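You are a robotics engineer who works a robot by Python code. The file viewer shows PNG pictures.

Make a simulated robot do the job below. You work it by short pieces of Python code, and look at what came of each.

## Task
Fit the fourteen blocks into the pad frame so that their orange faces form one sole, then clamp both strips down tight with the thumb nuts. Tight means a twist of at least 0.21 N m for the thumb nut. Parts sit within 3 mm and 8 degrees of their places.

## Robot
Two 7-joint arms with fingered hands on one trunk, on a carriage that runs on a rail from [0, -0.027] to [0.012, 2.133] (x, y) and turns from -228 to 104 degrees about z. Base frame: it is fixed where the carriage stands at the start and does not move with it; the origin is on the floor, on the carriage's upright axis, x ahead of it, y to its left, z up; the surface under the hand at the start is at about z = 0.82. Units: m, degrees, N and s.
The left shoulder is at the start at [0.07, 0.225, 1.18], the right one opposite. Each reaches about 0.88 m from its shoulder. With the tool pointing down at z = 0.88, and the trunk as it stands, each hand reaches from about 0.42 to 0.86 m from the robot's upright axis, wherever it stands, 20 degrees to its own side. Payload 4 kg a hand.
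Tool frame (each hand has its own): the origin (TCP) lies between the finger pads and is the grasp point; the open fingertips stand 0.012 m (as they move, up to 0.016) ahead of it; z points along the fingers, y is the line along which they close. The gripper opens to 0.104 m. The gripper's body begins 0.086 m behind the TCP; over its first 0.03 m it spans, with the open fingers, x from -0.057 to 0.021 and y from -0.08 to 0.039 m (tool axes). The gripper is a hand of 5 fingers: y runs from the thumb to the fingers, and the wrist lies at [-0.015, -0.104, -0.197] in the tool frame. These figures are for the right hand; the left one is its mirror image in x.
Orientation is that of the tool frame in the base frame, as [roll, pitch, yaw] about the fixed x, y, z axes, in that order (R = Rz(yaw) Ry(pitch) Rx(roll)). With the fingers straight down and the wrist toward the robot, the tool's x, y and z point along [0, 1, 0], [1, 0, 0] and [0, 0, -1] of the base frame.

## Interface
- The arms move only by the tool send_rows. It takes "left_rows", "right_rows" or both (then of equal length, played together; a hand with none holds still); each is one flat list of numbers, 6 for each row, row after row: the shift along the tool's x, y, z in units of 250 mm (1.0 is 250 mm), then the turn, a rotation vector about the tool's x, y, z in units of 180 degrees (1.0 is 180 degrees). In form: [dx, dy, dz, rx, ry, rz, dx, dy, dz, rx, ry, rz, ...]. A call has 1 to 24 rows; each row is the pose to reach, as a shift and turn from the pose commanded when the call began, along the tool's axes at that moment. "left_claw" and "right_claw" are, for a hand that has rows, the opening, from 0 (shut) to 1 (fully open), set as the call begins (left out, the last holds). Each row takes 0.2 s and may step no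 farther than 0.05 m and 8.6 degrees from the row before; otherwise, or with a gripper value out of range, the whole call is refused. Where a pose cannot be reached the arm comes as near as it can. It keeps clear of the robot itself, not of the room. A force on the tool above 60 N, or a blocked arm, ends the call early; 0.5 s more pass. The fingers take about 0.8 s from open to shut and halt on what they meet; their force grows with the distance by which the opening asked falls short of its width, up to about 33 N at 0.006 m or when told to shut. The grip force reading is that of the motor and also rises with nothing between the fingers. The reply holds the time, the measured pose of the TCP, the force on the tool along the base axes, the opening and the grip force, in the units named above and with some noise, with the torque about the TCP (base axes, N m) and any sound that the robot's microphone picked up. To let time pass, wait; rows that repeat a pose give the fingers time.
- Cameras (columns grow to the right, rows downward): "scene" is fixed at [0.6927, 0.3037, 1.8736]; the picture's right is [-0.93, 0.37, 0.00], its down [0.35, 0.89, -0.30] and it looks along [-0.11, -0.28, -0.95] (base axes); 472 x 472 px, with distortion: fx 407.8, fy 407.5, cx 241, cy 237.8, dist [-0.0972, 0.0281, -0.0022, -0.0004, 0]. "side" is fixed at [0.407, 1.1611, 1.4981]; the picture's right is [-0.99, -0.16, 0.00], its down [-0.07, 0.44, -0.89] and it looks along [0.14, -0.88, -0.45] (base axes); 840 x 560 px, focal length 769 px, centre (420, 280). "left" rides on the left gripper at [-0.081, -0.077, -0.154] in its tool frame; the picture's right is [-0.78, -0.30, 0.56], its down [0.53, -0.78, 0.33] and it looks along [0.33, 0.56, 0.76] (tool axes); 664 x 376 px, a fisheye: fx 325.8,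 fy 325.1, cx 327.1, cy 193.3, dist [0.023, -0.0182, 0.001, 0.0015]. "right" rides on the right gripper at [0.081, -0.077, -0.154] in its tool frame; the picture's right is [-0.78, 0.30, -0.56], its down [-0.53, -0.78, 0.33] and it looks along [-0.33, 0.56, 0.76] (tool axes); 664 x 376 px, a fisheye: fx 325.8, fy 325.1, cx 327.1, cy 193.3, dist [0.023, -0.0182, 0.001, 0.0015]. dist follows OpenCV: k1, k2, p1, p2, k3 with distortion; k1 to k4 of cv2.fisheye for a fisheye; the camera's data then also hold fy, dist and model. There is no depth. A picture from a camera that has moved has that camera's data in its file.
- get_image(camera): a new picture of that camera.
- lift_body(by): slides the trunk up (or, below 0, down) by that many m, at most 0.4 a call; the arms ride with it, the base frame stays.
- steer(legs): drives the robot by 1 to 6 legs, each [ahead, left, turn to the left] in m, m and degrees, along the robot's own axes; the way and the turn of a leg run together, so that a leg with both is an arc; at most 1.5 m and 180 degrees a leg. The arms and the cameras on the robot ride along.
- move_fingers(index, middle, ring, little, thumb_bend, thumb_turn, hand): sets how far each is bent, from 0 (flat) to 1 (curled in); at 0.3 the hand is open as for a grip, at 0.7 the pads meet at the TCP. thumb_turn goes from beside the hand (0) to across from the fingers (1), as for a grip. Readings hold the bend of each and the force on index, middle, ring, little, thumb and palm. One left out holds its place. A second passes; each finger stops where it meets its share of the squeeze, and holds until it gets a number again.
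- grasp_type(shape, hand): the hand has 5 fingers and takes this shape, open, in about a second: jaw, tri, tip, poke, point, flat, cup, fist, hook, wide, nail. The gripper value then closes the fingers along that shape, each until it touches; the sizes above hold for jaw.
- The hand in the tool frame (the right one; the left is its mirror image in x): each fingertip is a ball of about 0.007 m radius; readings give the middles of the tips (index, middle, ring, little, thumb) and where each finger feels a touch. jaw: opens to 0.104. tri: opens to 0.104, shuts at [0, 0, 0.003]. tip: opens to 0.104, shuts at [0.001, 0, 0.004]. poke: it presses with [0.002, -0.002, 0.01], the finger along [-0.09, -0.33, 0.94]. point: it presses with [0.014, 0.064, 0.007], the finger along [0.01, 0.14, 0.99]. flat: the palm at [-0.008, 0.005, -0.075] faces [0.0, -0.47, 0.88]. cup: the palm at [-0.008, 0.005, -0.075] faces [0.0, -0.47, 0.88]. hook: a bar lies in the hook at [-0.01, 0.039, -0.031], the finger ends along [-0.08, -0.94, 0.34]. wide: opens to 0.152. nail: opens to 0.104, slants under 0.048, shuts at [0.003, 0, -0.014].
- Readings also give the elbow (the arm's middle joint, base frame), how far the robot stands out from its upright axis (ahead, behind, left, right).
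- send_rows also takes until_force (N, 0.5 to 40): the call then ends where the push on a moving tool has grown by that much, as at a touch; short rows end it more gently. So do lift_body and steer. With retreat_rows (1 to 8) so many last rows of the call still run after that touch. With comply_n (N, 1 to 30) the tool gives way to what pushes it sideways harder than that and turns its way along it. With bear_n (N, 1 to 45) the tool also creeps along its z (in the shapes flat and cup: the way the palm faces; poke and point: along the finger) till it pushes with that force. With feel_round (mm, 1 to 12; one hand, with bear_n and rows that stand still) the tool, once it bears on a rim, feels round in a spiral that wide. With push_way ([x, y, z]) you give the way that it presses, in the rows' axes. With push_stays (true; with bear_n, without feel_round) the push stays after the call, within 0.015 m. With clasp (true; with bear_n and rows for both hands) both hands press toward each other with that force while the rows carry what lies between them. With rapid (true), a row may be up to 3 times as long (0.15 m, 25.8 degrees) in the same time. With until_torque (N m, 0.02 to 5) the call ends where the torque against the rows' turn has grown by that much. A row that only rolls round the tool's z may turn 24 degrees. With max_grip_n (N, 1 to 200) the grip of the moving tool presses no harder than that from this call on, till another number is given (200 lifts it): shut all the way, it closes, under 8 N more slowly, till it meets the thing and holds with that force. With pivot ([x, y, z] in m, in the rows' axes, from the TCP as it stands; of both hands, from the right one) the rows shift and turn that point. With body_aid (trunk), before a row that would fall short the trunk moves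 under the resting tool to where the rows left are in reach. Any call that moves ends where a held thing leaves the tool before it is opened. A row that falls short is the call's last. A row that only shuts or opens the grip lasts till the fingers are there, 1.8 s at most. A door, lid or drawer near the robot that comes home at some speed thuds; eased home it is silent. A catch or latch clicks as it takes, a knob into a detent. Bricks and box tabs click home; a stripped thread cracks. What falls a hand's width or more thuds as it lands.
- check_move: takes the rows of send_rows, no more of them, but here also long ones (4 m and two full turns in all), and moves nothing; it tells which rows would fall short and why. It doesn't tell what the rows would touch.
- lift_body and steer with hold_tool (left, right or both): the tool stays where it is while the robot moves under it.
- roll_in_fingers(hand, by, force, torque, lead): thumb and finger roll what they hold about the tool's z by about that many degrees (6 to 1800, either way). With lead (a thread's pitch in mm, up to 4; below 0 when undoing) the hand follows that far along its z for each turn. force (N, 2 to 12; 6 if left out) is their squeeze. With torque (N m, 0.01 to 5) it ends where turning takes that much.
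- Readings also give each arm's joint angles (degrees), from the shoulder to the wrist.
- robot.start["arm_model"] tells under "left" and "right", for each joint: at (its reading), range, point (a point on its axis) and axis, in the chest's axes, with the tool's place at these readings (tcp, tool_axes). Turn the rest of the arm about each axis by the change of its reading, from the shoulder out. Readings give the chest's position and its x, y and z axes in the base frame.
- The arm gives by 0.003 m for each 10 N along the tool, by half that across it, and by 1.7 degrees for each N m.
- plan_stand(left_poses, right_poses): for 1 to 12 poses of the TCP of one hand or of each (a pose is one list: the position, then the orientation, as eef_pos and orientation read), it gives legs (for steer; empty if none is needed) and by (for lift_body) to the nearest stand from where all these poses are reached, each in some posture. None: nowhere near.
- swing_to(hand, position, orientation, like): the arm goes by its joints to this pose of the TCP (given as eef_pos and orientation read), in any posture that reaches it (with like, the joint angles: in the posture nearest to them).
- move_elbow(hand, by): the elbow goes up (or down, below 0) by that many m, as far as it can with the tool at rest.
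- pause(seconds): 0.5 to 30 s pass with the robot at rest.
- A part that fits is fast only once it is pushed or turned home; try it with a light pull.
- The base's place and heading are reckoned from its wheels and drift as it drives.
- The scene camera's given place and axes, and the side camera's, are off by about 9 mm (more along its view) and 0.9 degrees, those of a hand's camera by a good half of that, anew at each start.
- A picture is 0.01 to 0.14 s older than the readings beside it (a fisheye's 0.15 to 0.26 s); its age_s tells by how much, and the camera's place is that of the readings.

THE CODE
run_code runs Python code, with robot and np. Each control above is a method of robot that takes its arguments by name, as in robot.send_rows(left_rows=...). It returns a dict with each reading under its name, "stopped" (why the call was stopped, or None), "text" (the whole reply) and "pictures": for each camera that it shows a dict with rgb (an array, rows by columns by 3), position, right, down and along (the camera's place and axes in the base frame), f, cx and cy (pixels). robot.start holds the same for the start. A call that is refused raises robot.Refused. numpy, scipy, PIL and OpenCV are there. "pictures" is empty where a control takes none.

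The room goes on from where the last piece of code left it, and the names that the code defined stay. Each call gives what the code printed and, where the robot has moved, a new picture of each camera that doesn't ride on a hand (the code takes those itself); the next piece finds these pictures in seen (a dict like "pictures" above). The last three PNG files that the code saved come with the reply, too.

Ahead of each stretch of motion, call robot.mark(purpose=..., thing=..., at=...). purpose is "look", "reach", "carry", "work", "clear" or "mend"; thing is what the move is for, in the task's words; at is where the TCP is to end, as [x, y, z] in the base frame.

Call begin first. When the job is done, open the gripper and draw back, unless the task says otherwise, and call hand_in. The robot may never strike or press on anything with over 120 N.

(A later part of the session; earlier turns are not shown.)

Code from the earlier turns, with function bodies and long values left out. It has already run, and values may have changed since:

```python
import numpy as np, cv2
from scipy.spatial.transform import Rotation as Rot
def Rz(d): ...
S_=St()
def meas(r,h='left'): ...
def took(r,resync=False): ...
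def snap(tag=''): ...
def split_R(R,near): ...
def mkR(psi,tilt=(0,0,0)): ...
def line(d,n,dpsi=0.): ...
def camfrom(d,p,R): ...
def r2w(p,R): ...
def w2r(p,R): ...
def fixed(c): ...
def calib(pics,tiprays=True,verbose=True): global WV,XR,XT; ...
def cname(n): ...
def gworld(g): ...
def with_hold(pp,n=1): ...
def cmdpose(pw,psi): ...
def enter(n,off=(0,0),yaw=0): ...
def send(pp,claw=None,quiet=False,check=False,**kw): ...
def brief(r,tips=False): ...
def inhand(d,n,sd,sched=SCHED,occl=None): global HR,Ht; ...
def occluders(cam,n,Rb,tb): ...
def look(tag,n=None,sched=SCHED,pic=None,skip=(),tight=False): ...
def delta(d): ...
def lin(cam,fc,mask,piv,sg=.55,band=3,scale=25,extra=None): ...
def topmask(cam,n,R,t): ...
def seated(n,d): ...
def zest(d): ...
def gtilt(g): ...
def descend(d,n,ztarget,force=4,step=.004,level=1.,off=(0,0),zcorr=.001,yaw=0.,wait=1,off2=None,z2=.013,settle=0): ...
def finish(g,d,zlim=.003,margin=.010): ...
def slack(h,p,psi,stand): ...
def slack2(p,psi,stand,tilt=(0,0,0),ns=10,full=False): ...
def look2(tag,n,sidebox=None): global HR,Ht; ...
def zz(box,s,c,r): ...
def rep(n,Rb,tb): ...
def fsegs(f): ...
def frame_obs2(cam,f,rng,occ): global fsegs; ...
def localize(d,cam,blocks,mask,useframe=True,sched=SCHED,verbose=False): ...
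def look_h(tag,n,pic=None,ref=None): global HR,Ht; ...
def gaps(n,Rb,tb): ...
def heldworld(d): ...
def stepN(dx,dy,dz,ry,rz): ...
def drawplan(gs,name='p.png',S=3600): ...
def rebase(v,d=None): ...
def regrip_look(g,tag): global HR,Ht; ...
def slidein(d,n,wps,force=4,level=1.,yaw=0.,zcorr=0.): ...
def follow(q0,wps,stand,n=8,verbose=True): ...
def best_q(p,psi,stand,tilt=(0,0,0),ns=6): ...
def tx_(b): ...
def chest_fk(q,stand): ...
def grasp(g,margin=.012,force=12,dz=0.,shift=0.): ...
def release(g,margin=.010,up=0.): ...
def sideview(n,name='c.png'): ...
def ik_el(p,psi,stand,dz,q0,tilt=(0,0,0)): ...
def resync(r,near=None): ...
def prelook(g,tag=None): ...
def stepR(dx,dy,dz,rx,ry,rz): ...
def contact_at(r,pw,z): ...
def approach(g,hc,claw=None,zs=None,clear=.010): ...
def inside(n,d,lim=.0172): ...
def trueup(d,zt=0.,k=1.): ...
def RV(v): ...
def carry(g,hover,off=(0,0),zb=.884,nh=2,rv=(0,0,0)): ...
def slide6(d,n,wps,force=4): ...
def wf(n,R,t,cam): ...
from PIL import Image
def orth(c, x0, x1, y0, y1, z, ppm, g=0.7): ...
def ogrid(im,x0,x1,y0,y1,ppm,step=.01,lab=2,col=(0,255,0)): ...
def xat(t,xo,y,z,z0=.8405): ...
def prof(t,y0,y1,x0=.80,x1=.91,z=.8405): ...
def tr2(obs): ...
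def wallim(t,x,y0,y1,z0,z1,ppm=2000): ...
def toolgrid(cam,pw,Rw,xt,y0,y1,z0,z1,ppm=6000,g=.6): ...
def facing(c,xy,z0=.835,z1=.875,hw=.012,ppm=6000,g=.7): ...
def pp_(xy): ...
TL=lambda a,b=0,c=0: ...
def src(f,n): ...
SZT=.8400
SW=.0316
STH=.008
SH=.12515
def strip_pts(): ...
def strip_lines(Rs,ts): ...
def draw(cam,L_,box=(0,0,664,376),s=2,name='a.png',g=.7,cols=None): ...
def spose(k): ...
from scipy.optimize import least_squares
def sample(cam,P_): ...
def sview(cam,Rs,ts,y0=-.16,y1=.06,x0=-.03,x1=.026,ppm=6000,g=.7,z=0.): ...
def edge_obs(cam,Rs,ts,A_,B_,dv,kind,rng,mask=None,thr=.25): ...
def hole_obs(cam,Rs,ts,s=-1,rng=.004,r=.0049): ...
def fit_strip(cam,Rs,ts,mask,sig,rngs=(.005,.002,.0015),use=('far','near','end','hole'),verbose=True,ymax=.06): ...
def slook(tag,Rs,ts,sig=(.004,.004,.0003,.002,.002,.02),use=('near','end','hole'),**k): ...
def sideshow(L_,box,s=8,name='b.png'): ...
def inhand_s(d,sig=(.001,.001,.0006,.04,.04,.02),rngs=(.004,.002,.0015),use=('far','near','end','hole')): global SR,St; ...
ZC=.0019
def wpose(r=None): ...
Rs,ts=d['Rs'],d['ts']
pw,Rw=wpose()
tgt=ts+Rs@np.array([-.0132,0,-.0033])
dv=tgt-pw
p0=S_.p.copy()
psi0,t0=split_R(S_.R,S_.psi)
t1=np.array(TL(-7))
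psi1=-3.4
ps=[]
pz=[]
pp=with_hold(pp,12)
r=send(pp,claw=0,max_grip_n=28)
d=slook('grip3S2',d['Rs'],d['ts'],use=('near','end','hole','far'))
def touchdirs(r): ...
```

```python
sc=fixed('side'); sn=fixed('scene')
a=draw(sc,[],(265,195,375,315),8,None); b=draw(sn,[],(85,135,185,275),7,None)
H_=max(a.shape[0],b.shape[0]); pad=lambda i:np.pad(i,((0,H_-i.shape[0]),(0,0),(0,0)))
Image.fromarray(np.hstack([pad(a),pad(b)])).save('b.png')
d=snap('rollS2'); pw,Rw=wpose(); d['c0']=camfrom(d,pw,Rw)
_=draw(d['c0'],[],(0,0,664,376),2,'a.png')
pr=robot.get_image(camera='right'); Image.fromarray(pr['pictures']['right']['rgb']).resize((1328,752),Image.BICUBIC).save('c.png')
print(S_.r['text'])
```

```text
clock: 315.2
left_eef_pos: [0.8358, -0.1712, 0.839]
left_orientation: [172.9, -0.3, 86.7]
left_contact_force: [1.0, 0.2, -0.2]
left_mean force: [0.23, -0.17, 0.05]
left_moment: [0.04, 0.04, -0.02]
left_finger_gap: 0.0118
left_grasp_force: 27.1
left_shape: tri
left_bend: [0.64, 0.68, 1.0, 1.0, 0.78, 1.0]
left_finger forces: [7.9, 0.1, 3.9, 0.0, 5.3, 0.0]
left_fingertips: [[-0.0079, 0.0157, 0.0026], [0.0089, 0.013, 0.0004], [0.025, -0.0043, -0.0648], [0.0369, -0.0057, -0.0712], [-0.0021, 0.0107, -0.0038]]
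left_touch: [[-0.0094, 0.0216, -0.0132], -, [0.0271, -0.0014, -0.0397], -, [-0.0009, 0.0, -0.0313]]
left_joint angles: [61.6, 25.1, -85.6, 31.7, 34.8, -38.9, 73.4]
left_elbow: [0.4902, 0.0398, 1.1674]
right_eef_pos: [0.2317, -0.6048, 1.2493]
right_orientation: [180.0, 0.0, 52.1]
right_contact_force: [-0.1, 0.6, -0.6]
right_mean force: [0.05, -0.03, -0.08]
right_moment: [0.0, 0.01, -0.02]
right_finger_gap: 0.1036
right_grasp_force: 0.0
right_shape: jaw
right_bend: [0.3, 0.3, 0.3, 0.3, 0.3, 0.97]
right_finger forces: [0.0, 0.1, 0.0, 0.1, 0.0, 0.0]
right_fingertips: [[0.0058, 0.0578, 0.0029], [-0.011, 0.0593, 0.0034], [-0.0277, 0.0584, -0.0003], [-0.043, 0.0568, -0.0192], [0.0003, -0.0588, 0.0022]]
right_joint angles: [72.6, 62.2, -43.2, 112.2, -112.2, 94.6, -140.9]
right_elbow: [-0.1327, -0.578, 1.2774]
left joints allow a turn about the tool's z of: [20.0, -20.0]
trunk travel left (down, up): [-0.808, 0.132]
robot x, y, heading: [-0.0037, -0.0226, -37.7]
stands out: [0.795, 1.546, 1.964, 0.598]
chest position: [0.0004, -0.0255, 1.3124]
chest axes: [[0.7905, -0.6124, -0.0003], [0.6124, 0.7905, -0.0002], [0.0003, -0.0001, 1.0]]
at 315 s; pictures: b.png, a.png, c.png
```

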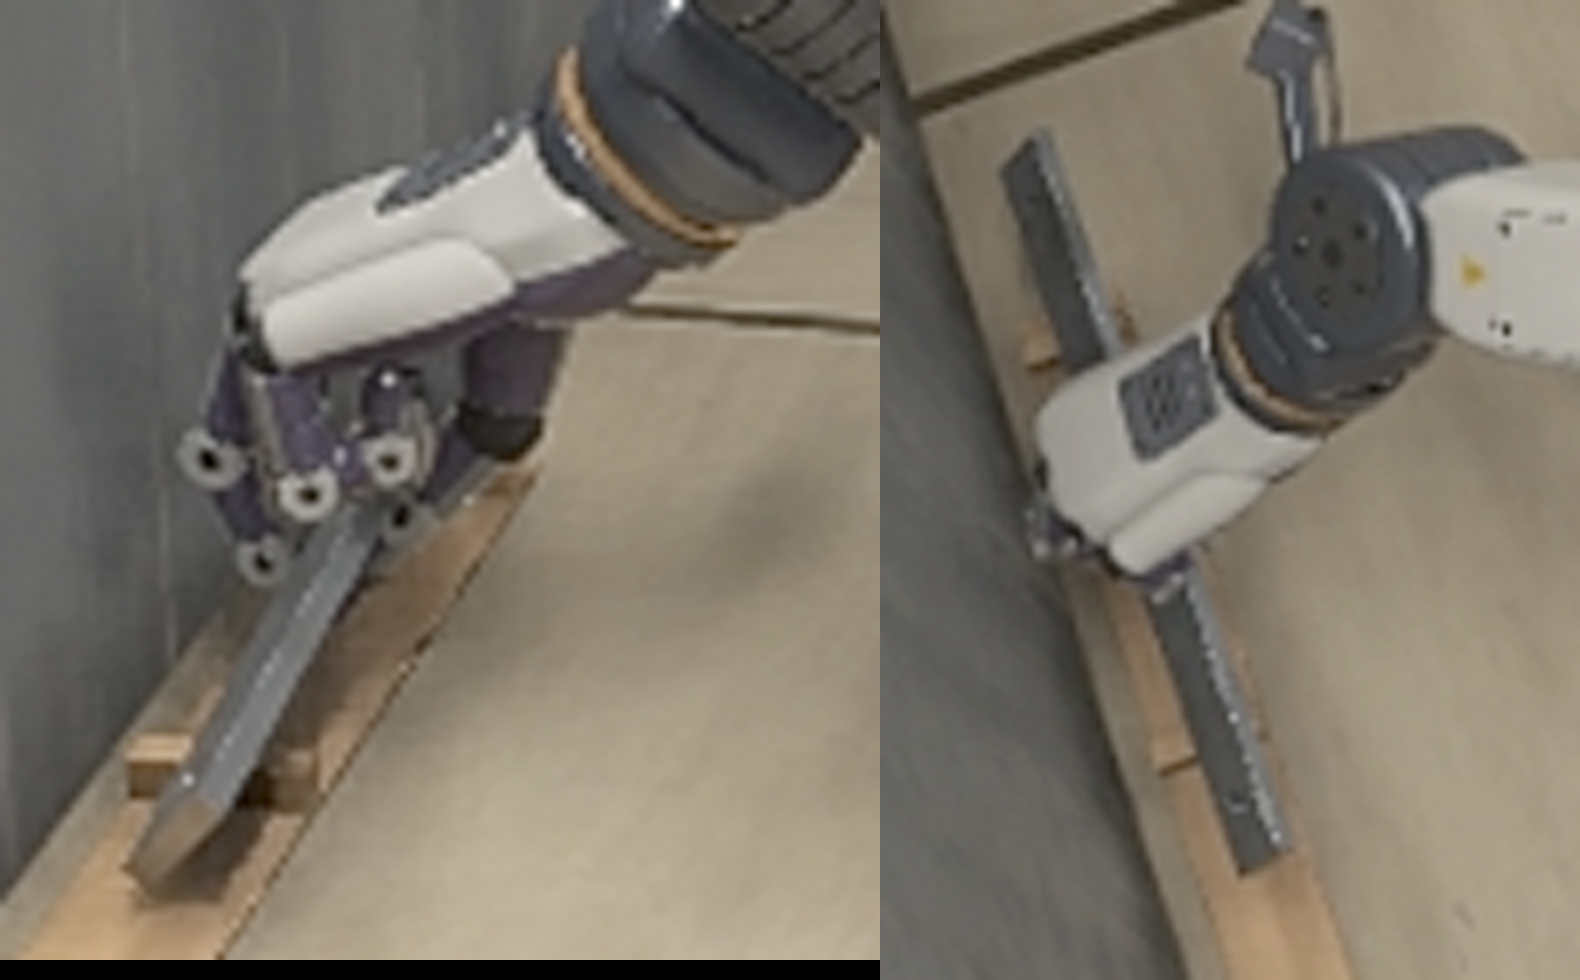

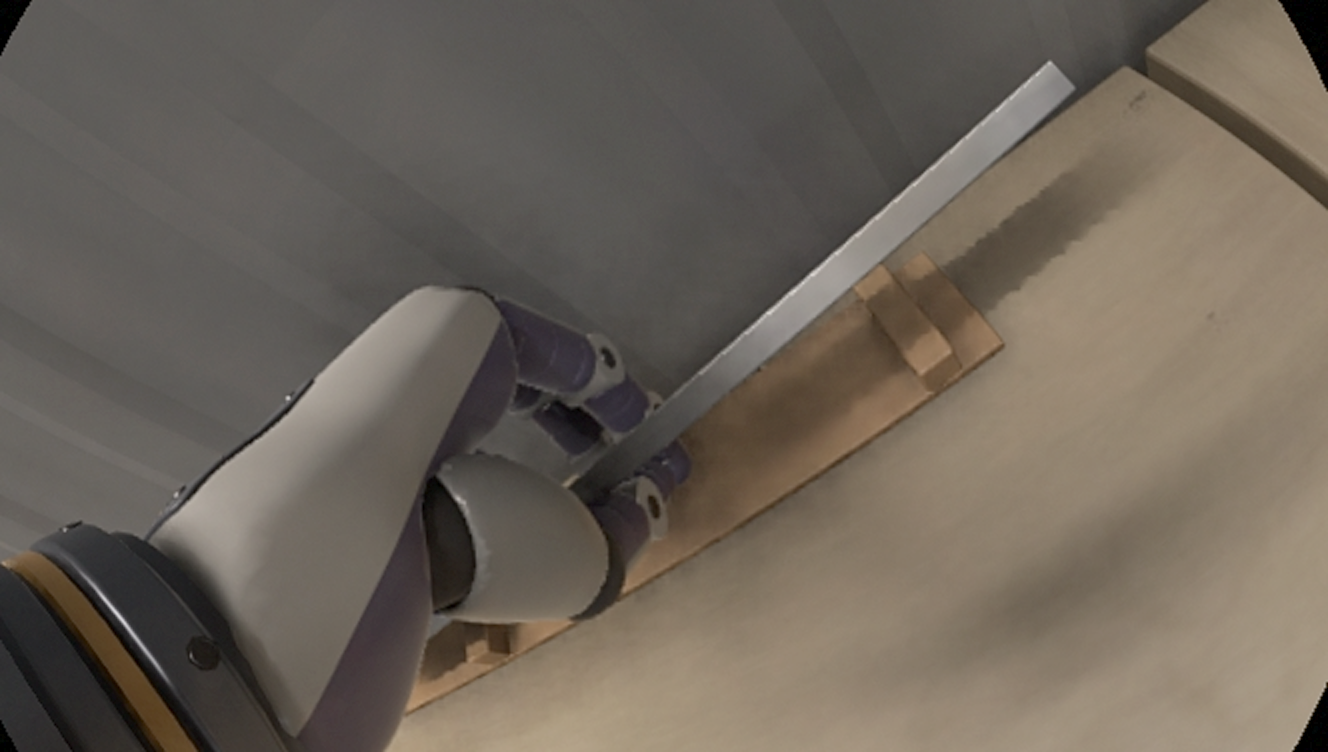

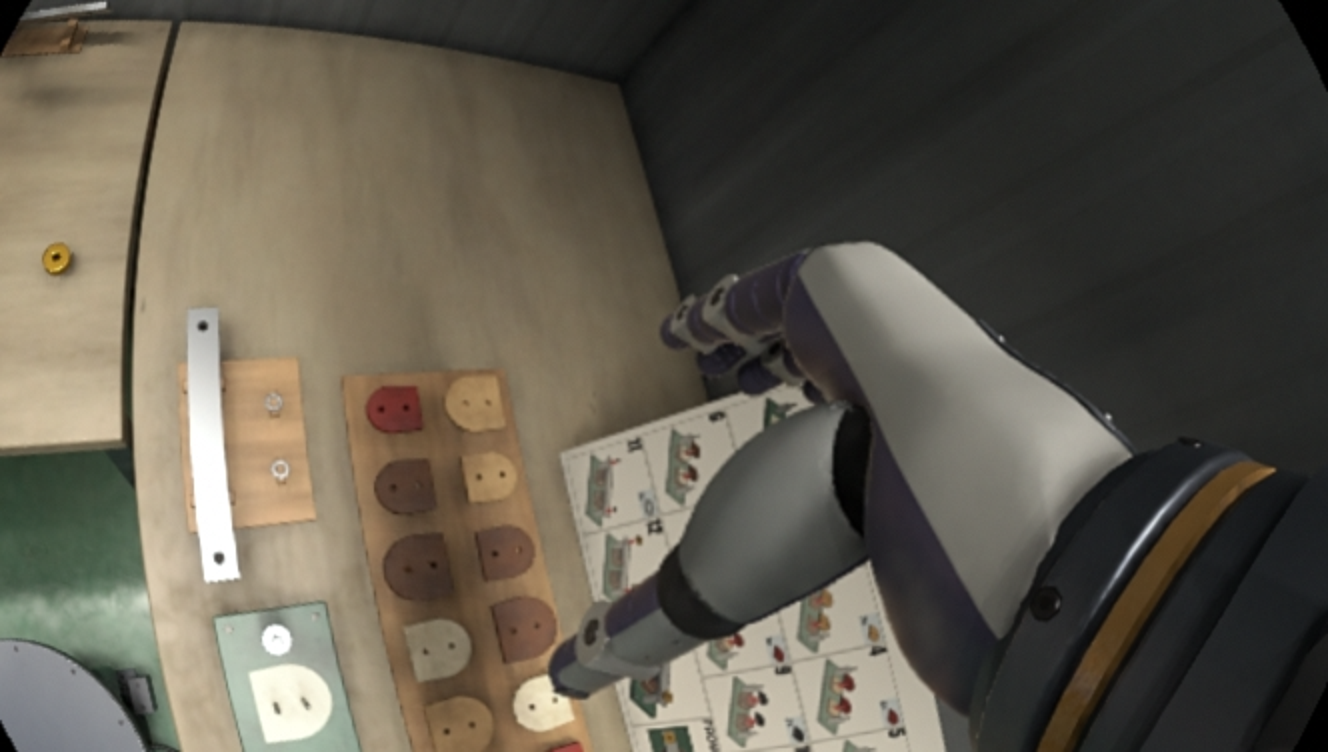

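```python
V_=strip_pts()  # 0 far-toe,1 far-heel,2 near-heel,3 near-toe (top); 4..7 bottom
uz=lambda u,v,box,s,off=0:np.array([(u-off+.5)/s-.5+box[0],(v+.5)/s-.5+box[1]])
ch=d['c0'].copy(); ch.pos=ch.pos+[.0025,0,0]
ob=[(sc,2,uz(190,780,(265,195),8)),(sc,6,uz(222,812,(265,195),8)),(sc,1,uz(125,866,(265,195),8)),(sc,5,uz(152,898,(265,195),8)),
    (sn,1,uz(1243,875,(85,135),7,880)),(sn,2,uz(1285,850,(85,135),7,880)),(sn,0,uz(1003,175,(85,135),7,880)),(sn,3,uz(1035,135,(85,135),7,880)),(sn,7,uz(1052,130,(85,135),7,880)),
    (ch,3,uz(1050,62,(0,0),2)),(ch,7,uz(1075,88,(0,0),2))]
def f(v):
    R_=Rot.from_euler('yxz',v[3:]).as_matrix(); return np.concatenate([c.proj((R_@V_[i]+v[:3])[None])[0]-uv for c,i,uv in ob])
s=least_squares(f,[.85,-.168,.86,1,-.1,0]); print(s.x[:3],np.degrees(s.x[3:]),s.fun.round(1))
Rs=Rot.from_euler('yxz',s.x[3:]).as_matrix(); ts=s.x[:3]
print((V_@Rs.T+ts).round(4))
for y in (-.083,-.254,-.168):
    k=(y-ts[1])/Rs[1,1]; print(y,[(Rs@np.array([a,k,b])+ts).round(4)[[0,2]].tolist() for a,b in [(SW/2,0),(SW/2,-STH),(-SW/2,0),(-SW/2,-STH)]])
pw,Rw=wpose(); print('tips',(np.array(S_.r['left_fingertips'])@Rw.T+pw+[.0025,0,0]).round(4)); print('touch',[(Rw@np.array(t)+pw+[.0025,0,0]).round(4) for t in S_.r['left_touch'] if t is not None])
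a=draw(sc,strip_lines(Rs,ts),(265,195,375,315),8,None); b=draw(sn,strip_lines(Rs,ts),(85,135,185,275),7,None)
Image.fromarray(np.hstack([pad(a),pad(b)])).save('b.png')
```

```text
[ 0.8461 -0.166   0.8621] [52.6196 -7.1719 -0.5564] [ 0.5  0.9  0.2 -0.6 -0.   0.6  0.3 -0.9 -0.   0.4 -1.   0.3 -0.1 -0.6 -0.5 -0.5 -0.2  0.1 -0.6 -0.6  0.5  0.8]
[[ 0.8543 -0.3162  0.8683]
 [ 0.8572 -0.0191  0.8309]
 [ 0.838  -0.0158  0.8558]
 [ 0.8351 -0.3129  0.8932]
 [ 0.8479 -0.3168  0.8635]
 [ 0.8508 -0.0196  0.8261]
 [ 0.8316 -0.0163  0.851 ]
 [ 0.8288 -0.3135  0.8884]]
-0.083 [[0.8565, 0.8392], [0.8502, 0.8343], [0.8374, 0.8641], [0.831, 0.8593]]
-0.254 [[0.8549, 0.8607], [0.8485, 0.8559], [0.8357, 0.8856], [0.8293, 0.8808]]
-0.168 [[0.8557, 0.8499], [0.8493, 0.845], [0.8365, 0.8748], [0.8302, 0.87]]
tips [[ 0.8541 -0.1762  0.8352]
 [ 0.8521 -0.1592  0.8371]
 [ 0.8279 -0.142   0.8998]
 [ 0.8264 -0.1301  0.906 ]
 [ 0.8487 -0.1701  0.841 ]]
touch [array([ 0.8579, -0.178 ,  0.8516]), array([ 0.834 , -0.1402,  0.8752]), array([ 0.8348, -0.1682,  0.8669])]
at 315 s; pictures: b.png
```

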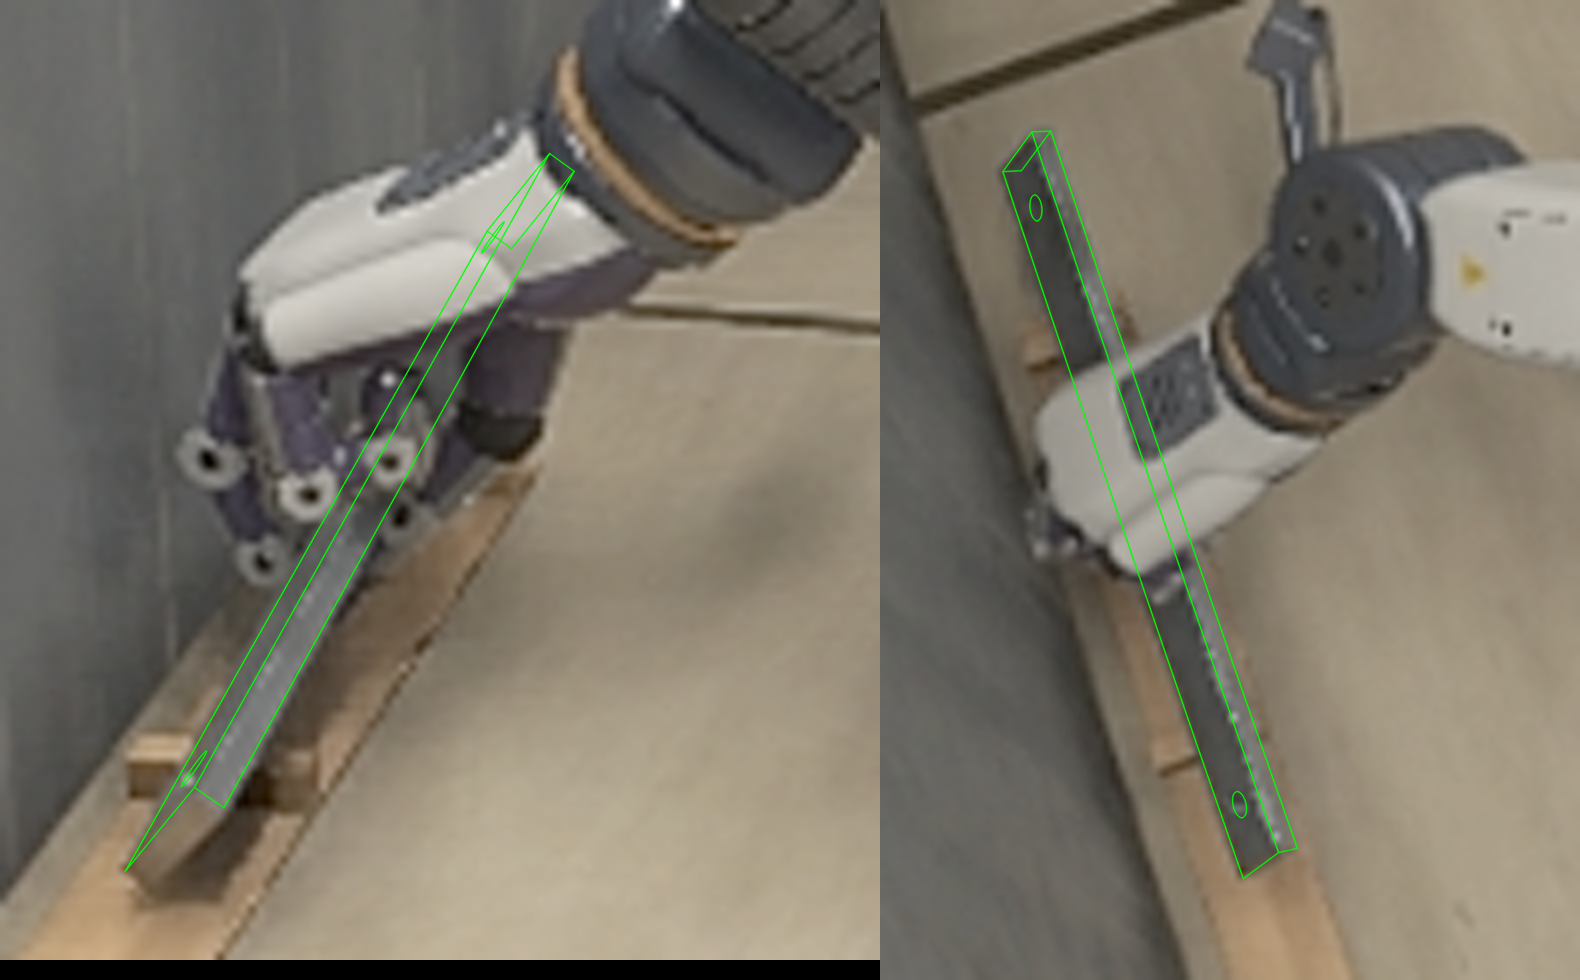

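```python
robot.mark(purpose='mend',thing='the first strip',at=[float(x) for x in meas(S_.r)[0]])
r=took(robot.move_fingers(index=.5,middle=.5,hand='left')); brief(r,True); print(r.get('left_touch'))
def both(L_=(),name='b.png'):
    global sc,sn
    sc=fixed('side'); sn=fixed('scene')
    a=draw(sc,L_,(265,195,375,315),8,None); b=draw(sn,L_,(85,135,185,275),7,None)
    H_=max(a.shape[0],b.shape[0]); pad=lambda i:np.pad(i,((0,H_-i.shape[0]),(0,0),(0,0)))
    Image.fromarray(np.hstack([pad(a),pad(b)])).save(name)
both()
d=snap('roll2S2'); _=draw(d['cam'],[],(0,0,664,376),2,'a.png')
```

```text
t 316.2  [0.8358, -0.1713, 0.8395] [172.8, -0.5, 86.7] F [-0.1, -0.6, 0.4] gap 0.0066 grip 4.8 [0.1, 0.1, 5.9, 0.0, 4.7, 0.1] q [62, 25, -86, 32, 35, -39, 73]
   tips [[-0.0098, 0.0374, 0.0012], [0.0113, 0.0328, 0.0033], [0.0256, -0.0048, -0.0656], [0.0369, -0.0057, -0.0712], [-0.0028, 0.0207, -0.0094]] bend [0.47, 0.5, 1.0, 1.0, 0.77, 1.0]
[None, None, [0.0261, 0.0004, -0.0404], None, [-0.0001, 0.0051, -0.0343]]
at 316 s; pictures: scene, side, b.png, a.png
```

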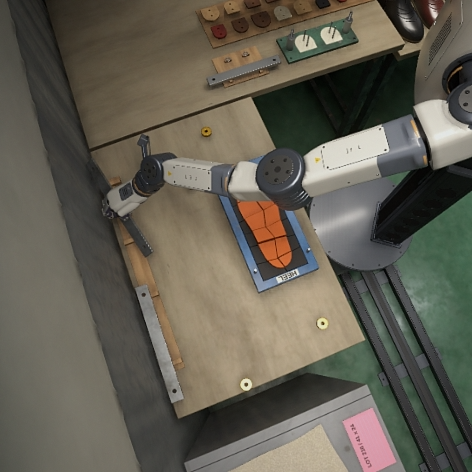

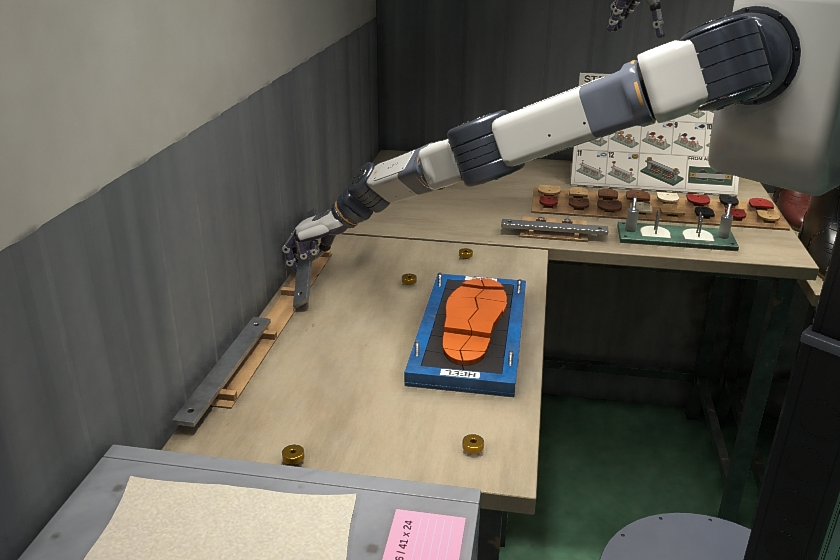

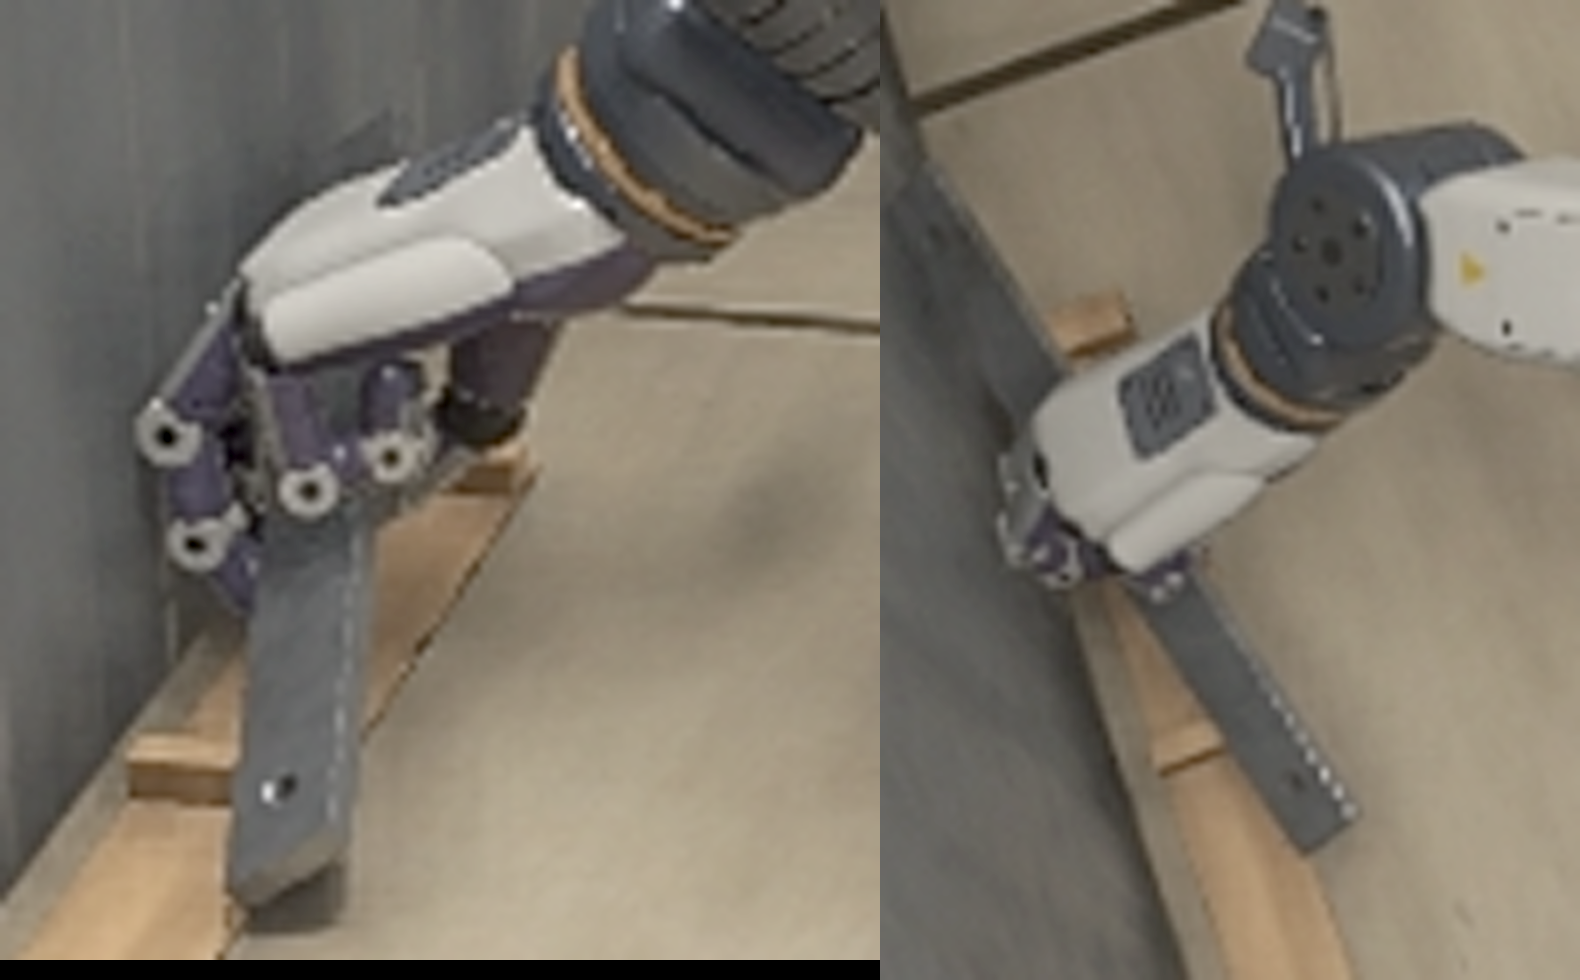

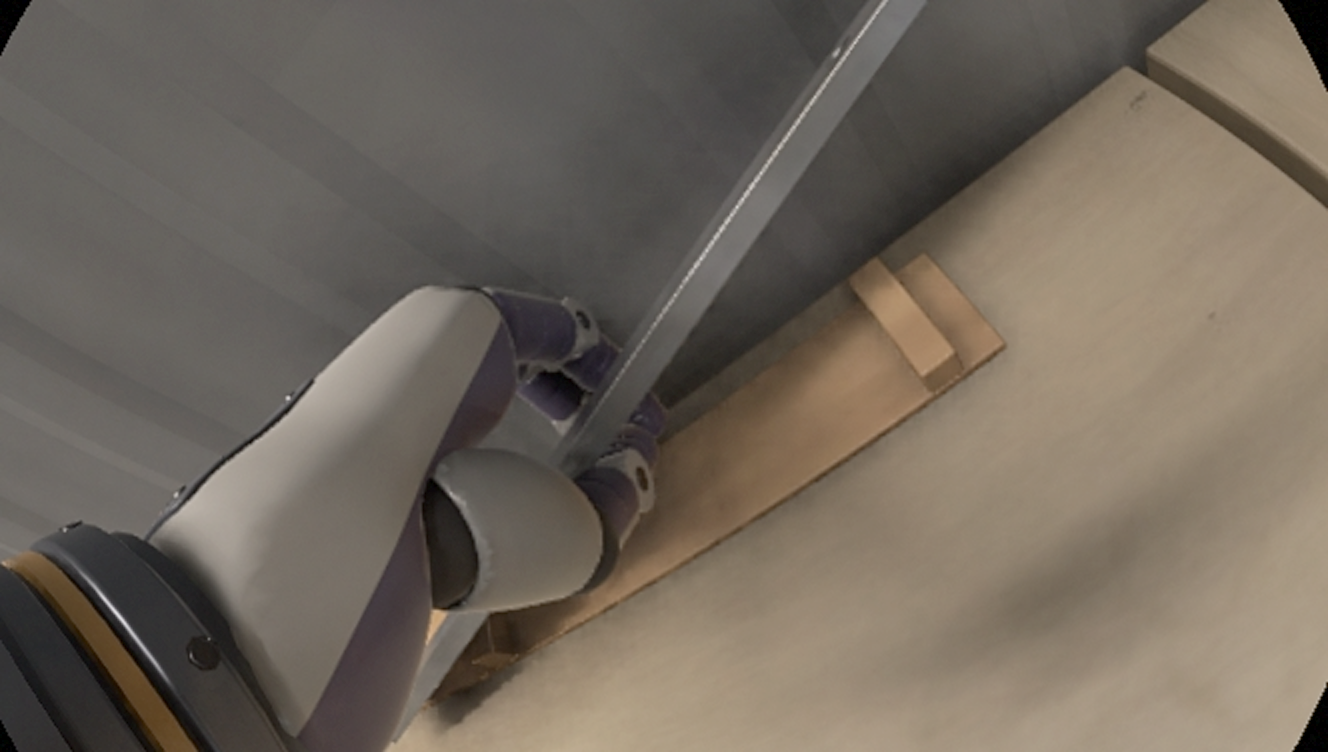

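```python
ch=camfrom(d,*wpose()); ch.pos=ch.pos+[.0025,0,0]
ob=[(sc,2,uz(328,832,(265,195),8)),(sc,6,uz(345,855,(265,195),8)),(sc,1,uz(225,880,(265,195),8)),(sc,5,uz(245,905,(265,195),8)),
    (sn,1,uz(1308,855,(85,135),7,880)),(sn,2,uz(1352,815,(85,135),7,880)),(sn,3,uz(922,158,(85,135),7,880))]
ex_=[(ch,np.array([0,-SH,0]),uz(838,47,(0,0),2))]
def f(v):
    R_=Rot.from_euler('yxz',v[3:]).as_matrix(); return np.concatenate([c.proj((R_@V_[i]+v[:3])[None])[0]-uv for c,i,uv in ob]+[.5*(c.proj((R_@p+v[:3])[None])[0]-uv) for c,p,uv in ex_])
s=least_squares(f,[.85,-.168,.86,.6,-.15,.2]); print(s.x[:3],np.degrees(s.x[3:]),s.fun.round(1))
Rs=Rot.from_euler('yxz',s.x[3:]).as_matrix(); ts=s.x[:3]
print((V_@Rs.T+ts).round(4))
for y in (-.083,-.254,-.168):
    k=(y-ts[1])/Rs[1,1]; print(y,[(Rs@np.array([a,k,b])+ts).round(4)[[0,2]].tolist() for a,b in [(SW/2,0),(SW/2,-STH),(-SW/2,0),(-SW/2,-STH)]])
pw,Rw=wpose(); print('tips',(np.array(S_.r['left_fingertips'])@Rw.T+pw+[.0025,0,0]).round(4)); print('touch',[(Rw@np.array(t)+pw+[.0025,0,0]).round(4) for t in S_.r['left_touch'] if t is not None],[((Rw@np.array(t)+pw+[.0025,0,0]-ts)@Rs).round(4) for t in S_.r['left_touch'] if t is not None])
both(strip_lines(Rs,ts)); _=draw(ch,strip_lines(Rs,ts),(0,0,664,376),2,'a.png'); print(S_.r['left_moment'],S_.r.get('left_mean force'))
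```

```text
[ 0.8546 -0.1659  0.8682] [ 33.8571 -12.7032  12.6795] [ 0.4 -0.6  1.  -0.7 -0.5  1.  -0.2  0.6 -1.7 -0.3 -0.2 -0.5  0.4 -0.8 -0.5  0.6]
[[ 0.8999 -0.3075  0.8926]
 [ 0.8358 -0.0224  0.8267]
 [ 0.8094 -0.0244  0.8439]
 [ 0.8735 -0.3094  0.9097]
 [ 0.8959 -0.3099  0.8861]
 [ 0.8318 -0.0248  0.8202]
 [ 0.8053 -0.0268  0.8374]
 [ 0.8695 -0.3119  0.9033]]
-0.083 [[0.8492, 0.8405], [0.8452, 0.834], [0.8228, 0.8576], [0.8187, 0.8512]]
-0.254 [[0.8877, 0.88], [0.8837, 0.8735], [0.8612, 0.8972], [0.8572, 0.8907]]
-0.168 [[0.8683, 0.8601], [0.8643, 0.8536], [0.8419, 0.8773], [0.8379, 0.8708]]
tips [[ 0.8753 -0.1794  0.8398]
 [ 0.8722 -0.1581  0.8373]
 [ 0.8272 -0.1417  0.9011]
 [ 0.8262 -0.1304  0.9066]
 [ 0.8578 -0.1715  0.8483]]
touch [array([ 0.8355, -0.1415,  0.8767]), array([ 0.8394, -0.1679,  0.871 ])] [array([-0.0191,  0.0255,  0.0046]), array([-0.0144,  0.0007, -0.006 ])]
[0.07, 0.02, -0.06] [0.62, 0.37, 0.21]
at 316 s; pictures: b.png, a.png
```

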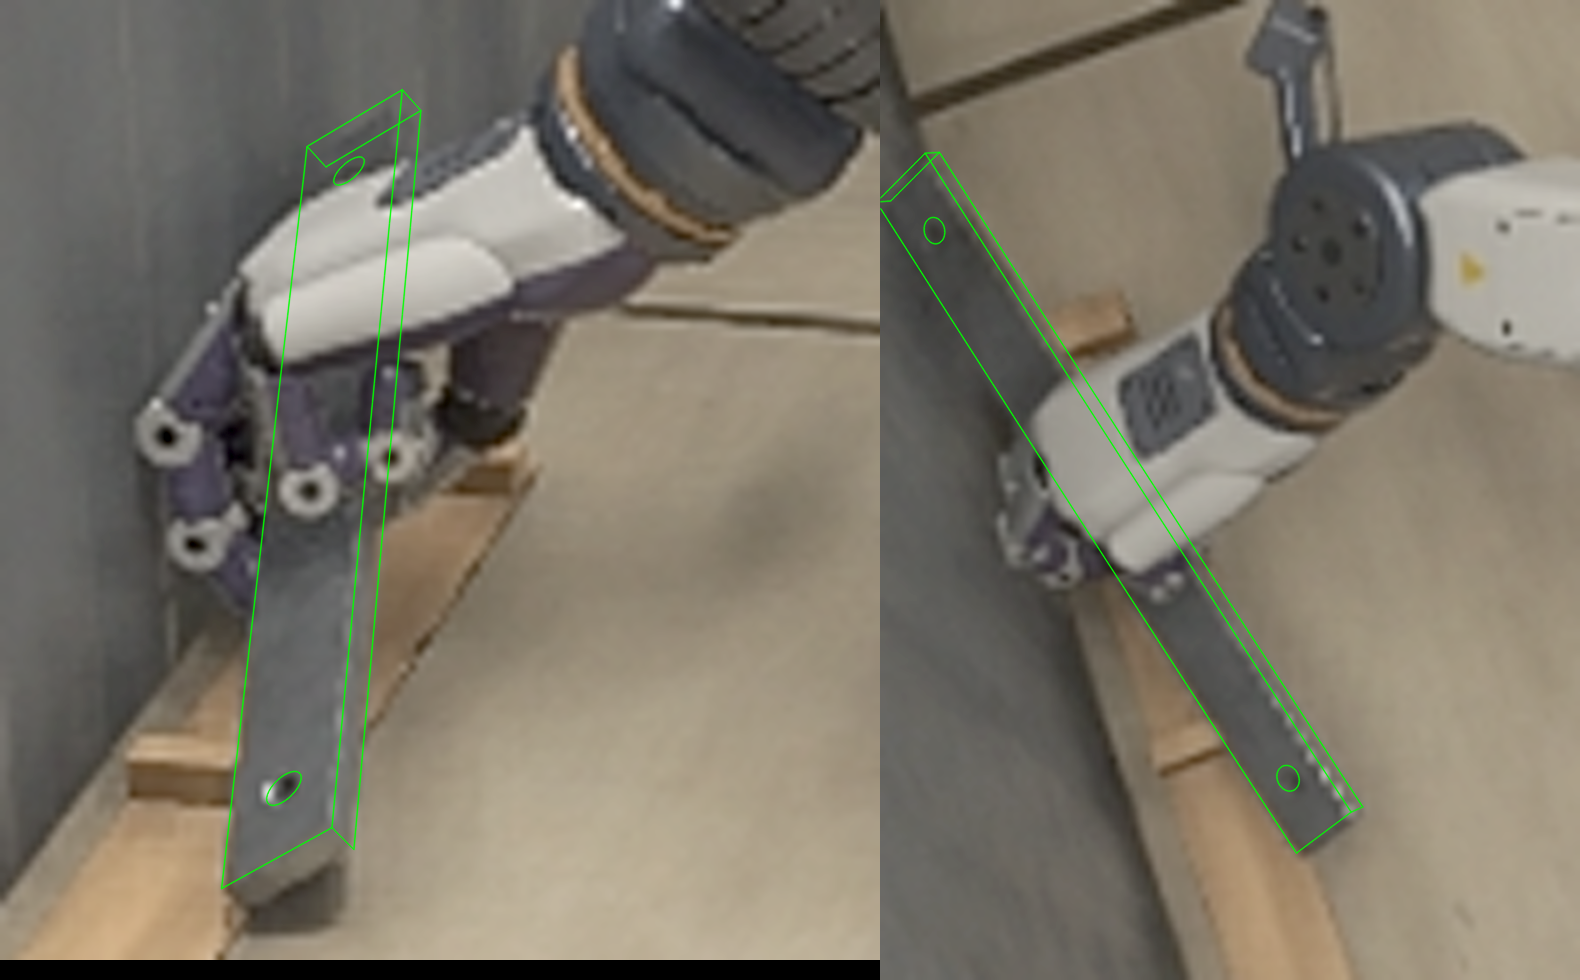

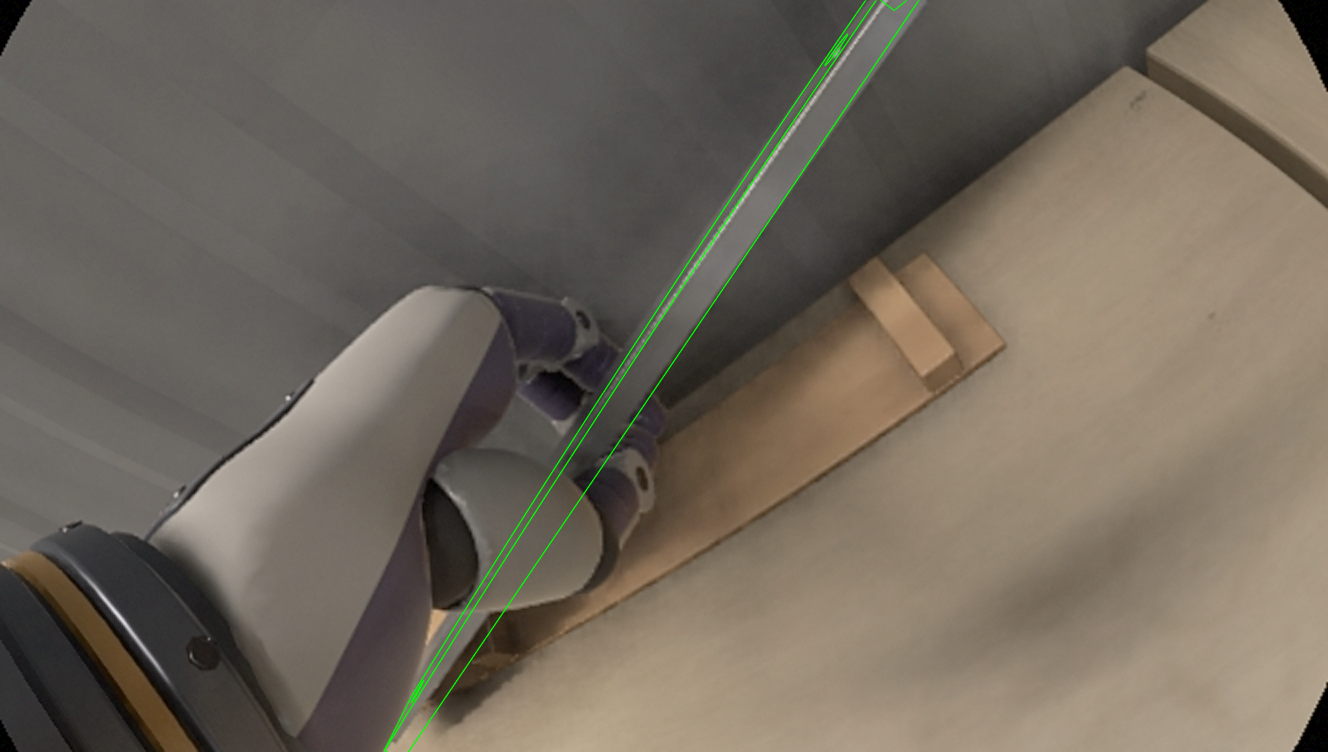

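```python
r=took(robot.move_fingers(thumb_bend=.5,hand='left')); brief(r,True); print(r.get('left_touch'))
both()
d=snap('flatS2'); _=draw(d['cam'],[],(0,0,664,376),2,'a.png')
```

```text
t 318.2  [0.8359, -0.1711, 0.8391] [172.8, -0.1, 86.7] F [-0.2, -0.1, -0.2] gap 0.0519 grip 0.0 [0.0, 0.0, 0.1, 0.0, 0.0, 0.0] q [62, 25, -86, 32, 35, -39, 73]
   tips [[-0.0076, 0.0325, 0.0032], [0.0113, 0.0328, 0.0033], [0.0256, -0.0048, -0.0656], [0.0369, -0.0057, -0.0712], [0.0063, -0.0329, 0.0024]] bend [0.5, 0.5, 1.0, 1.0, 0.5, 1.0]
None
at 318 s; pictures: scene, side, b.png, a.png
```

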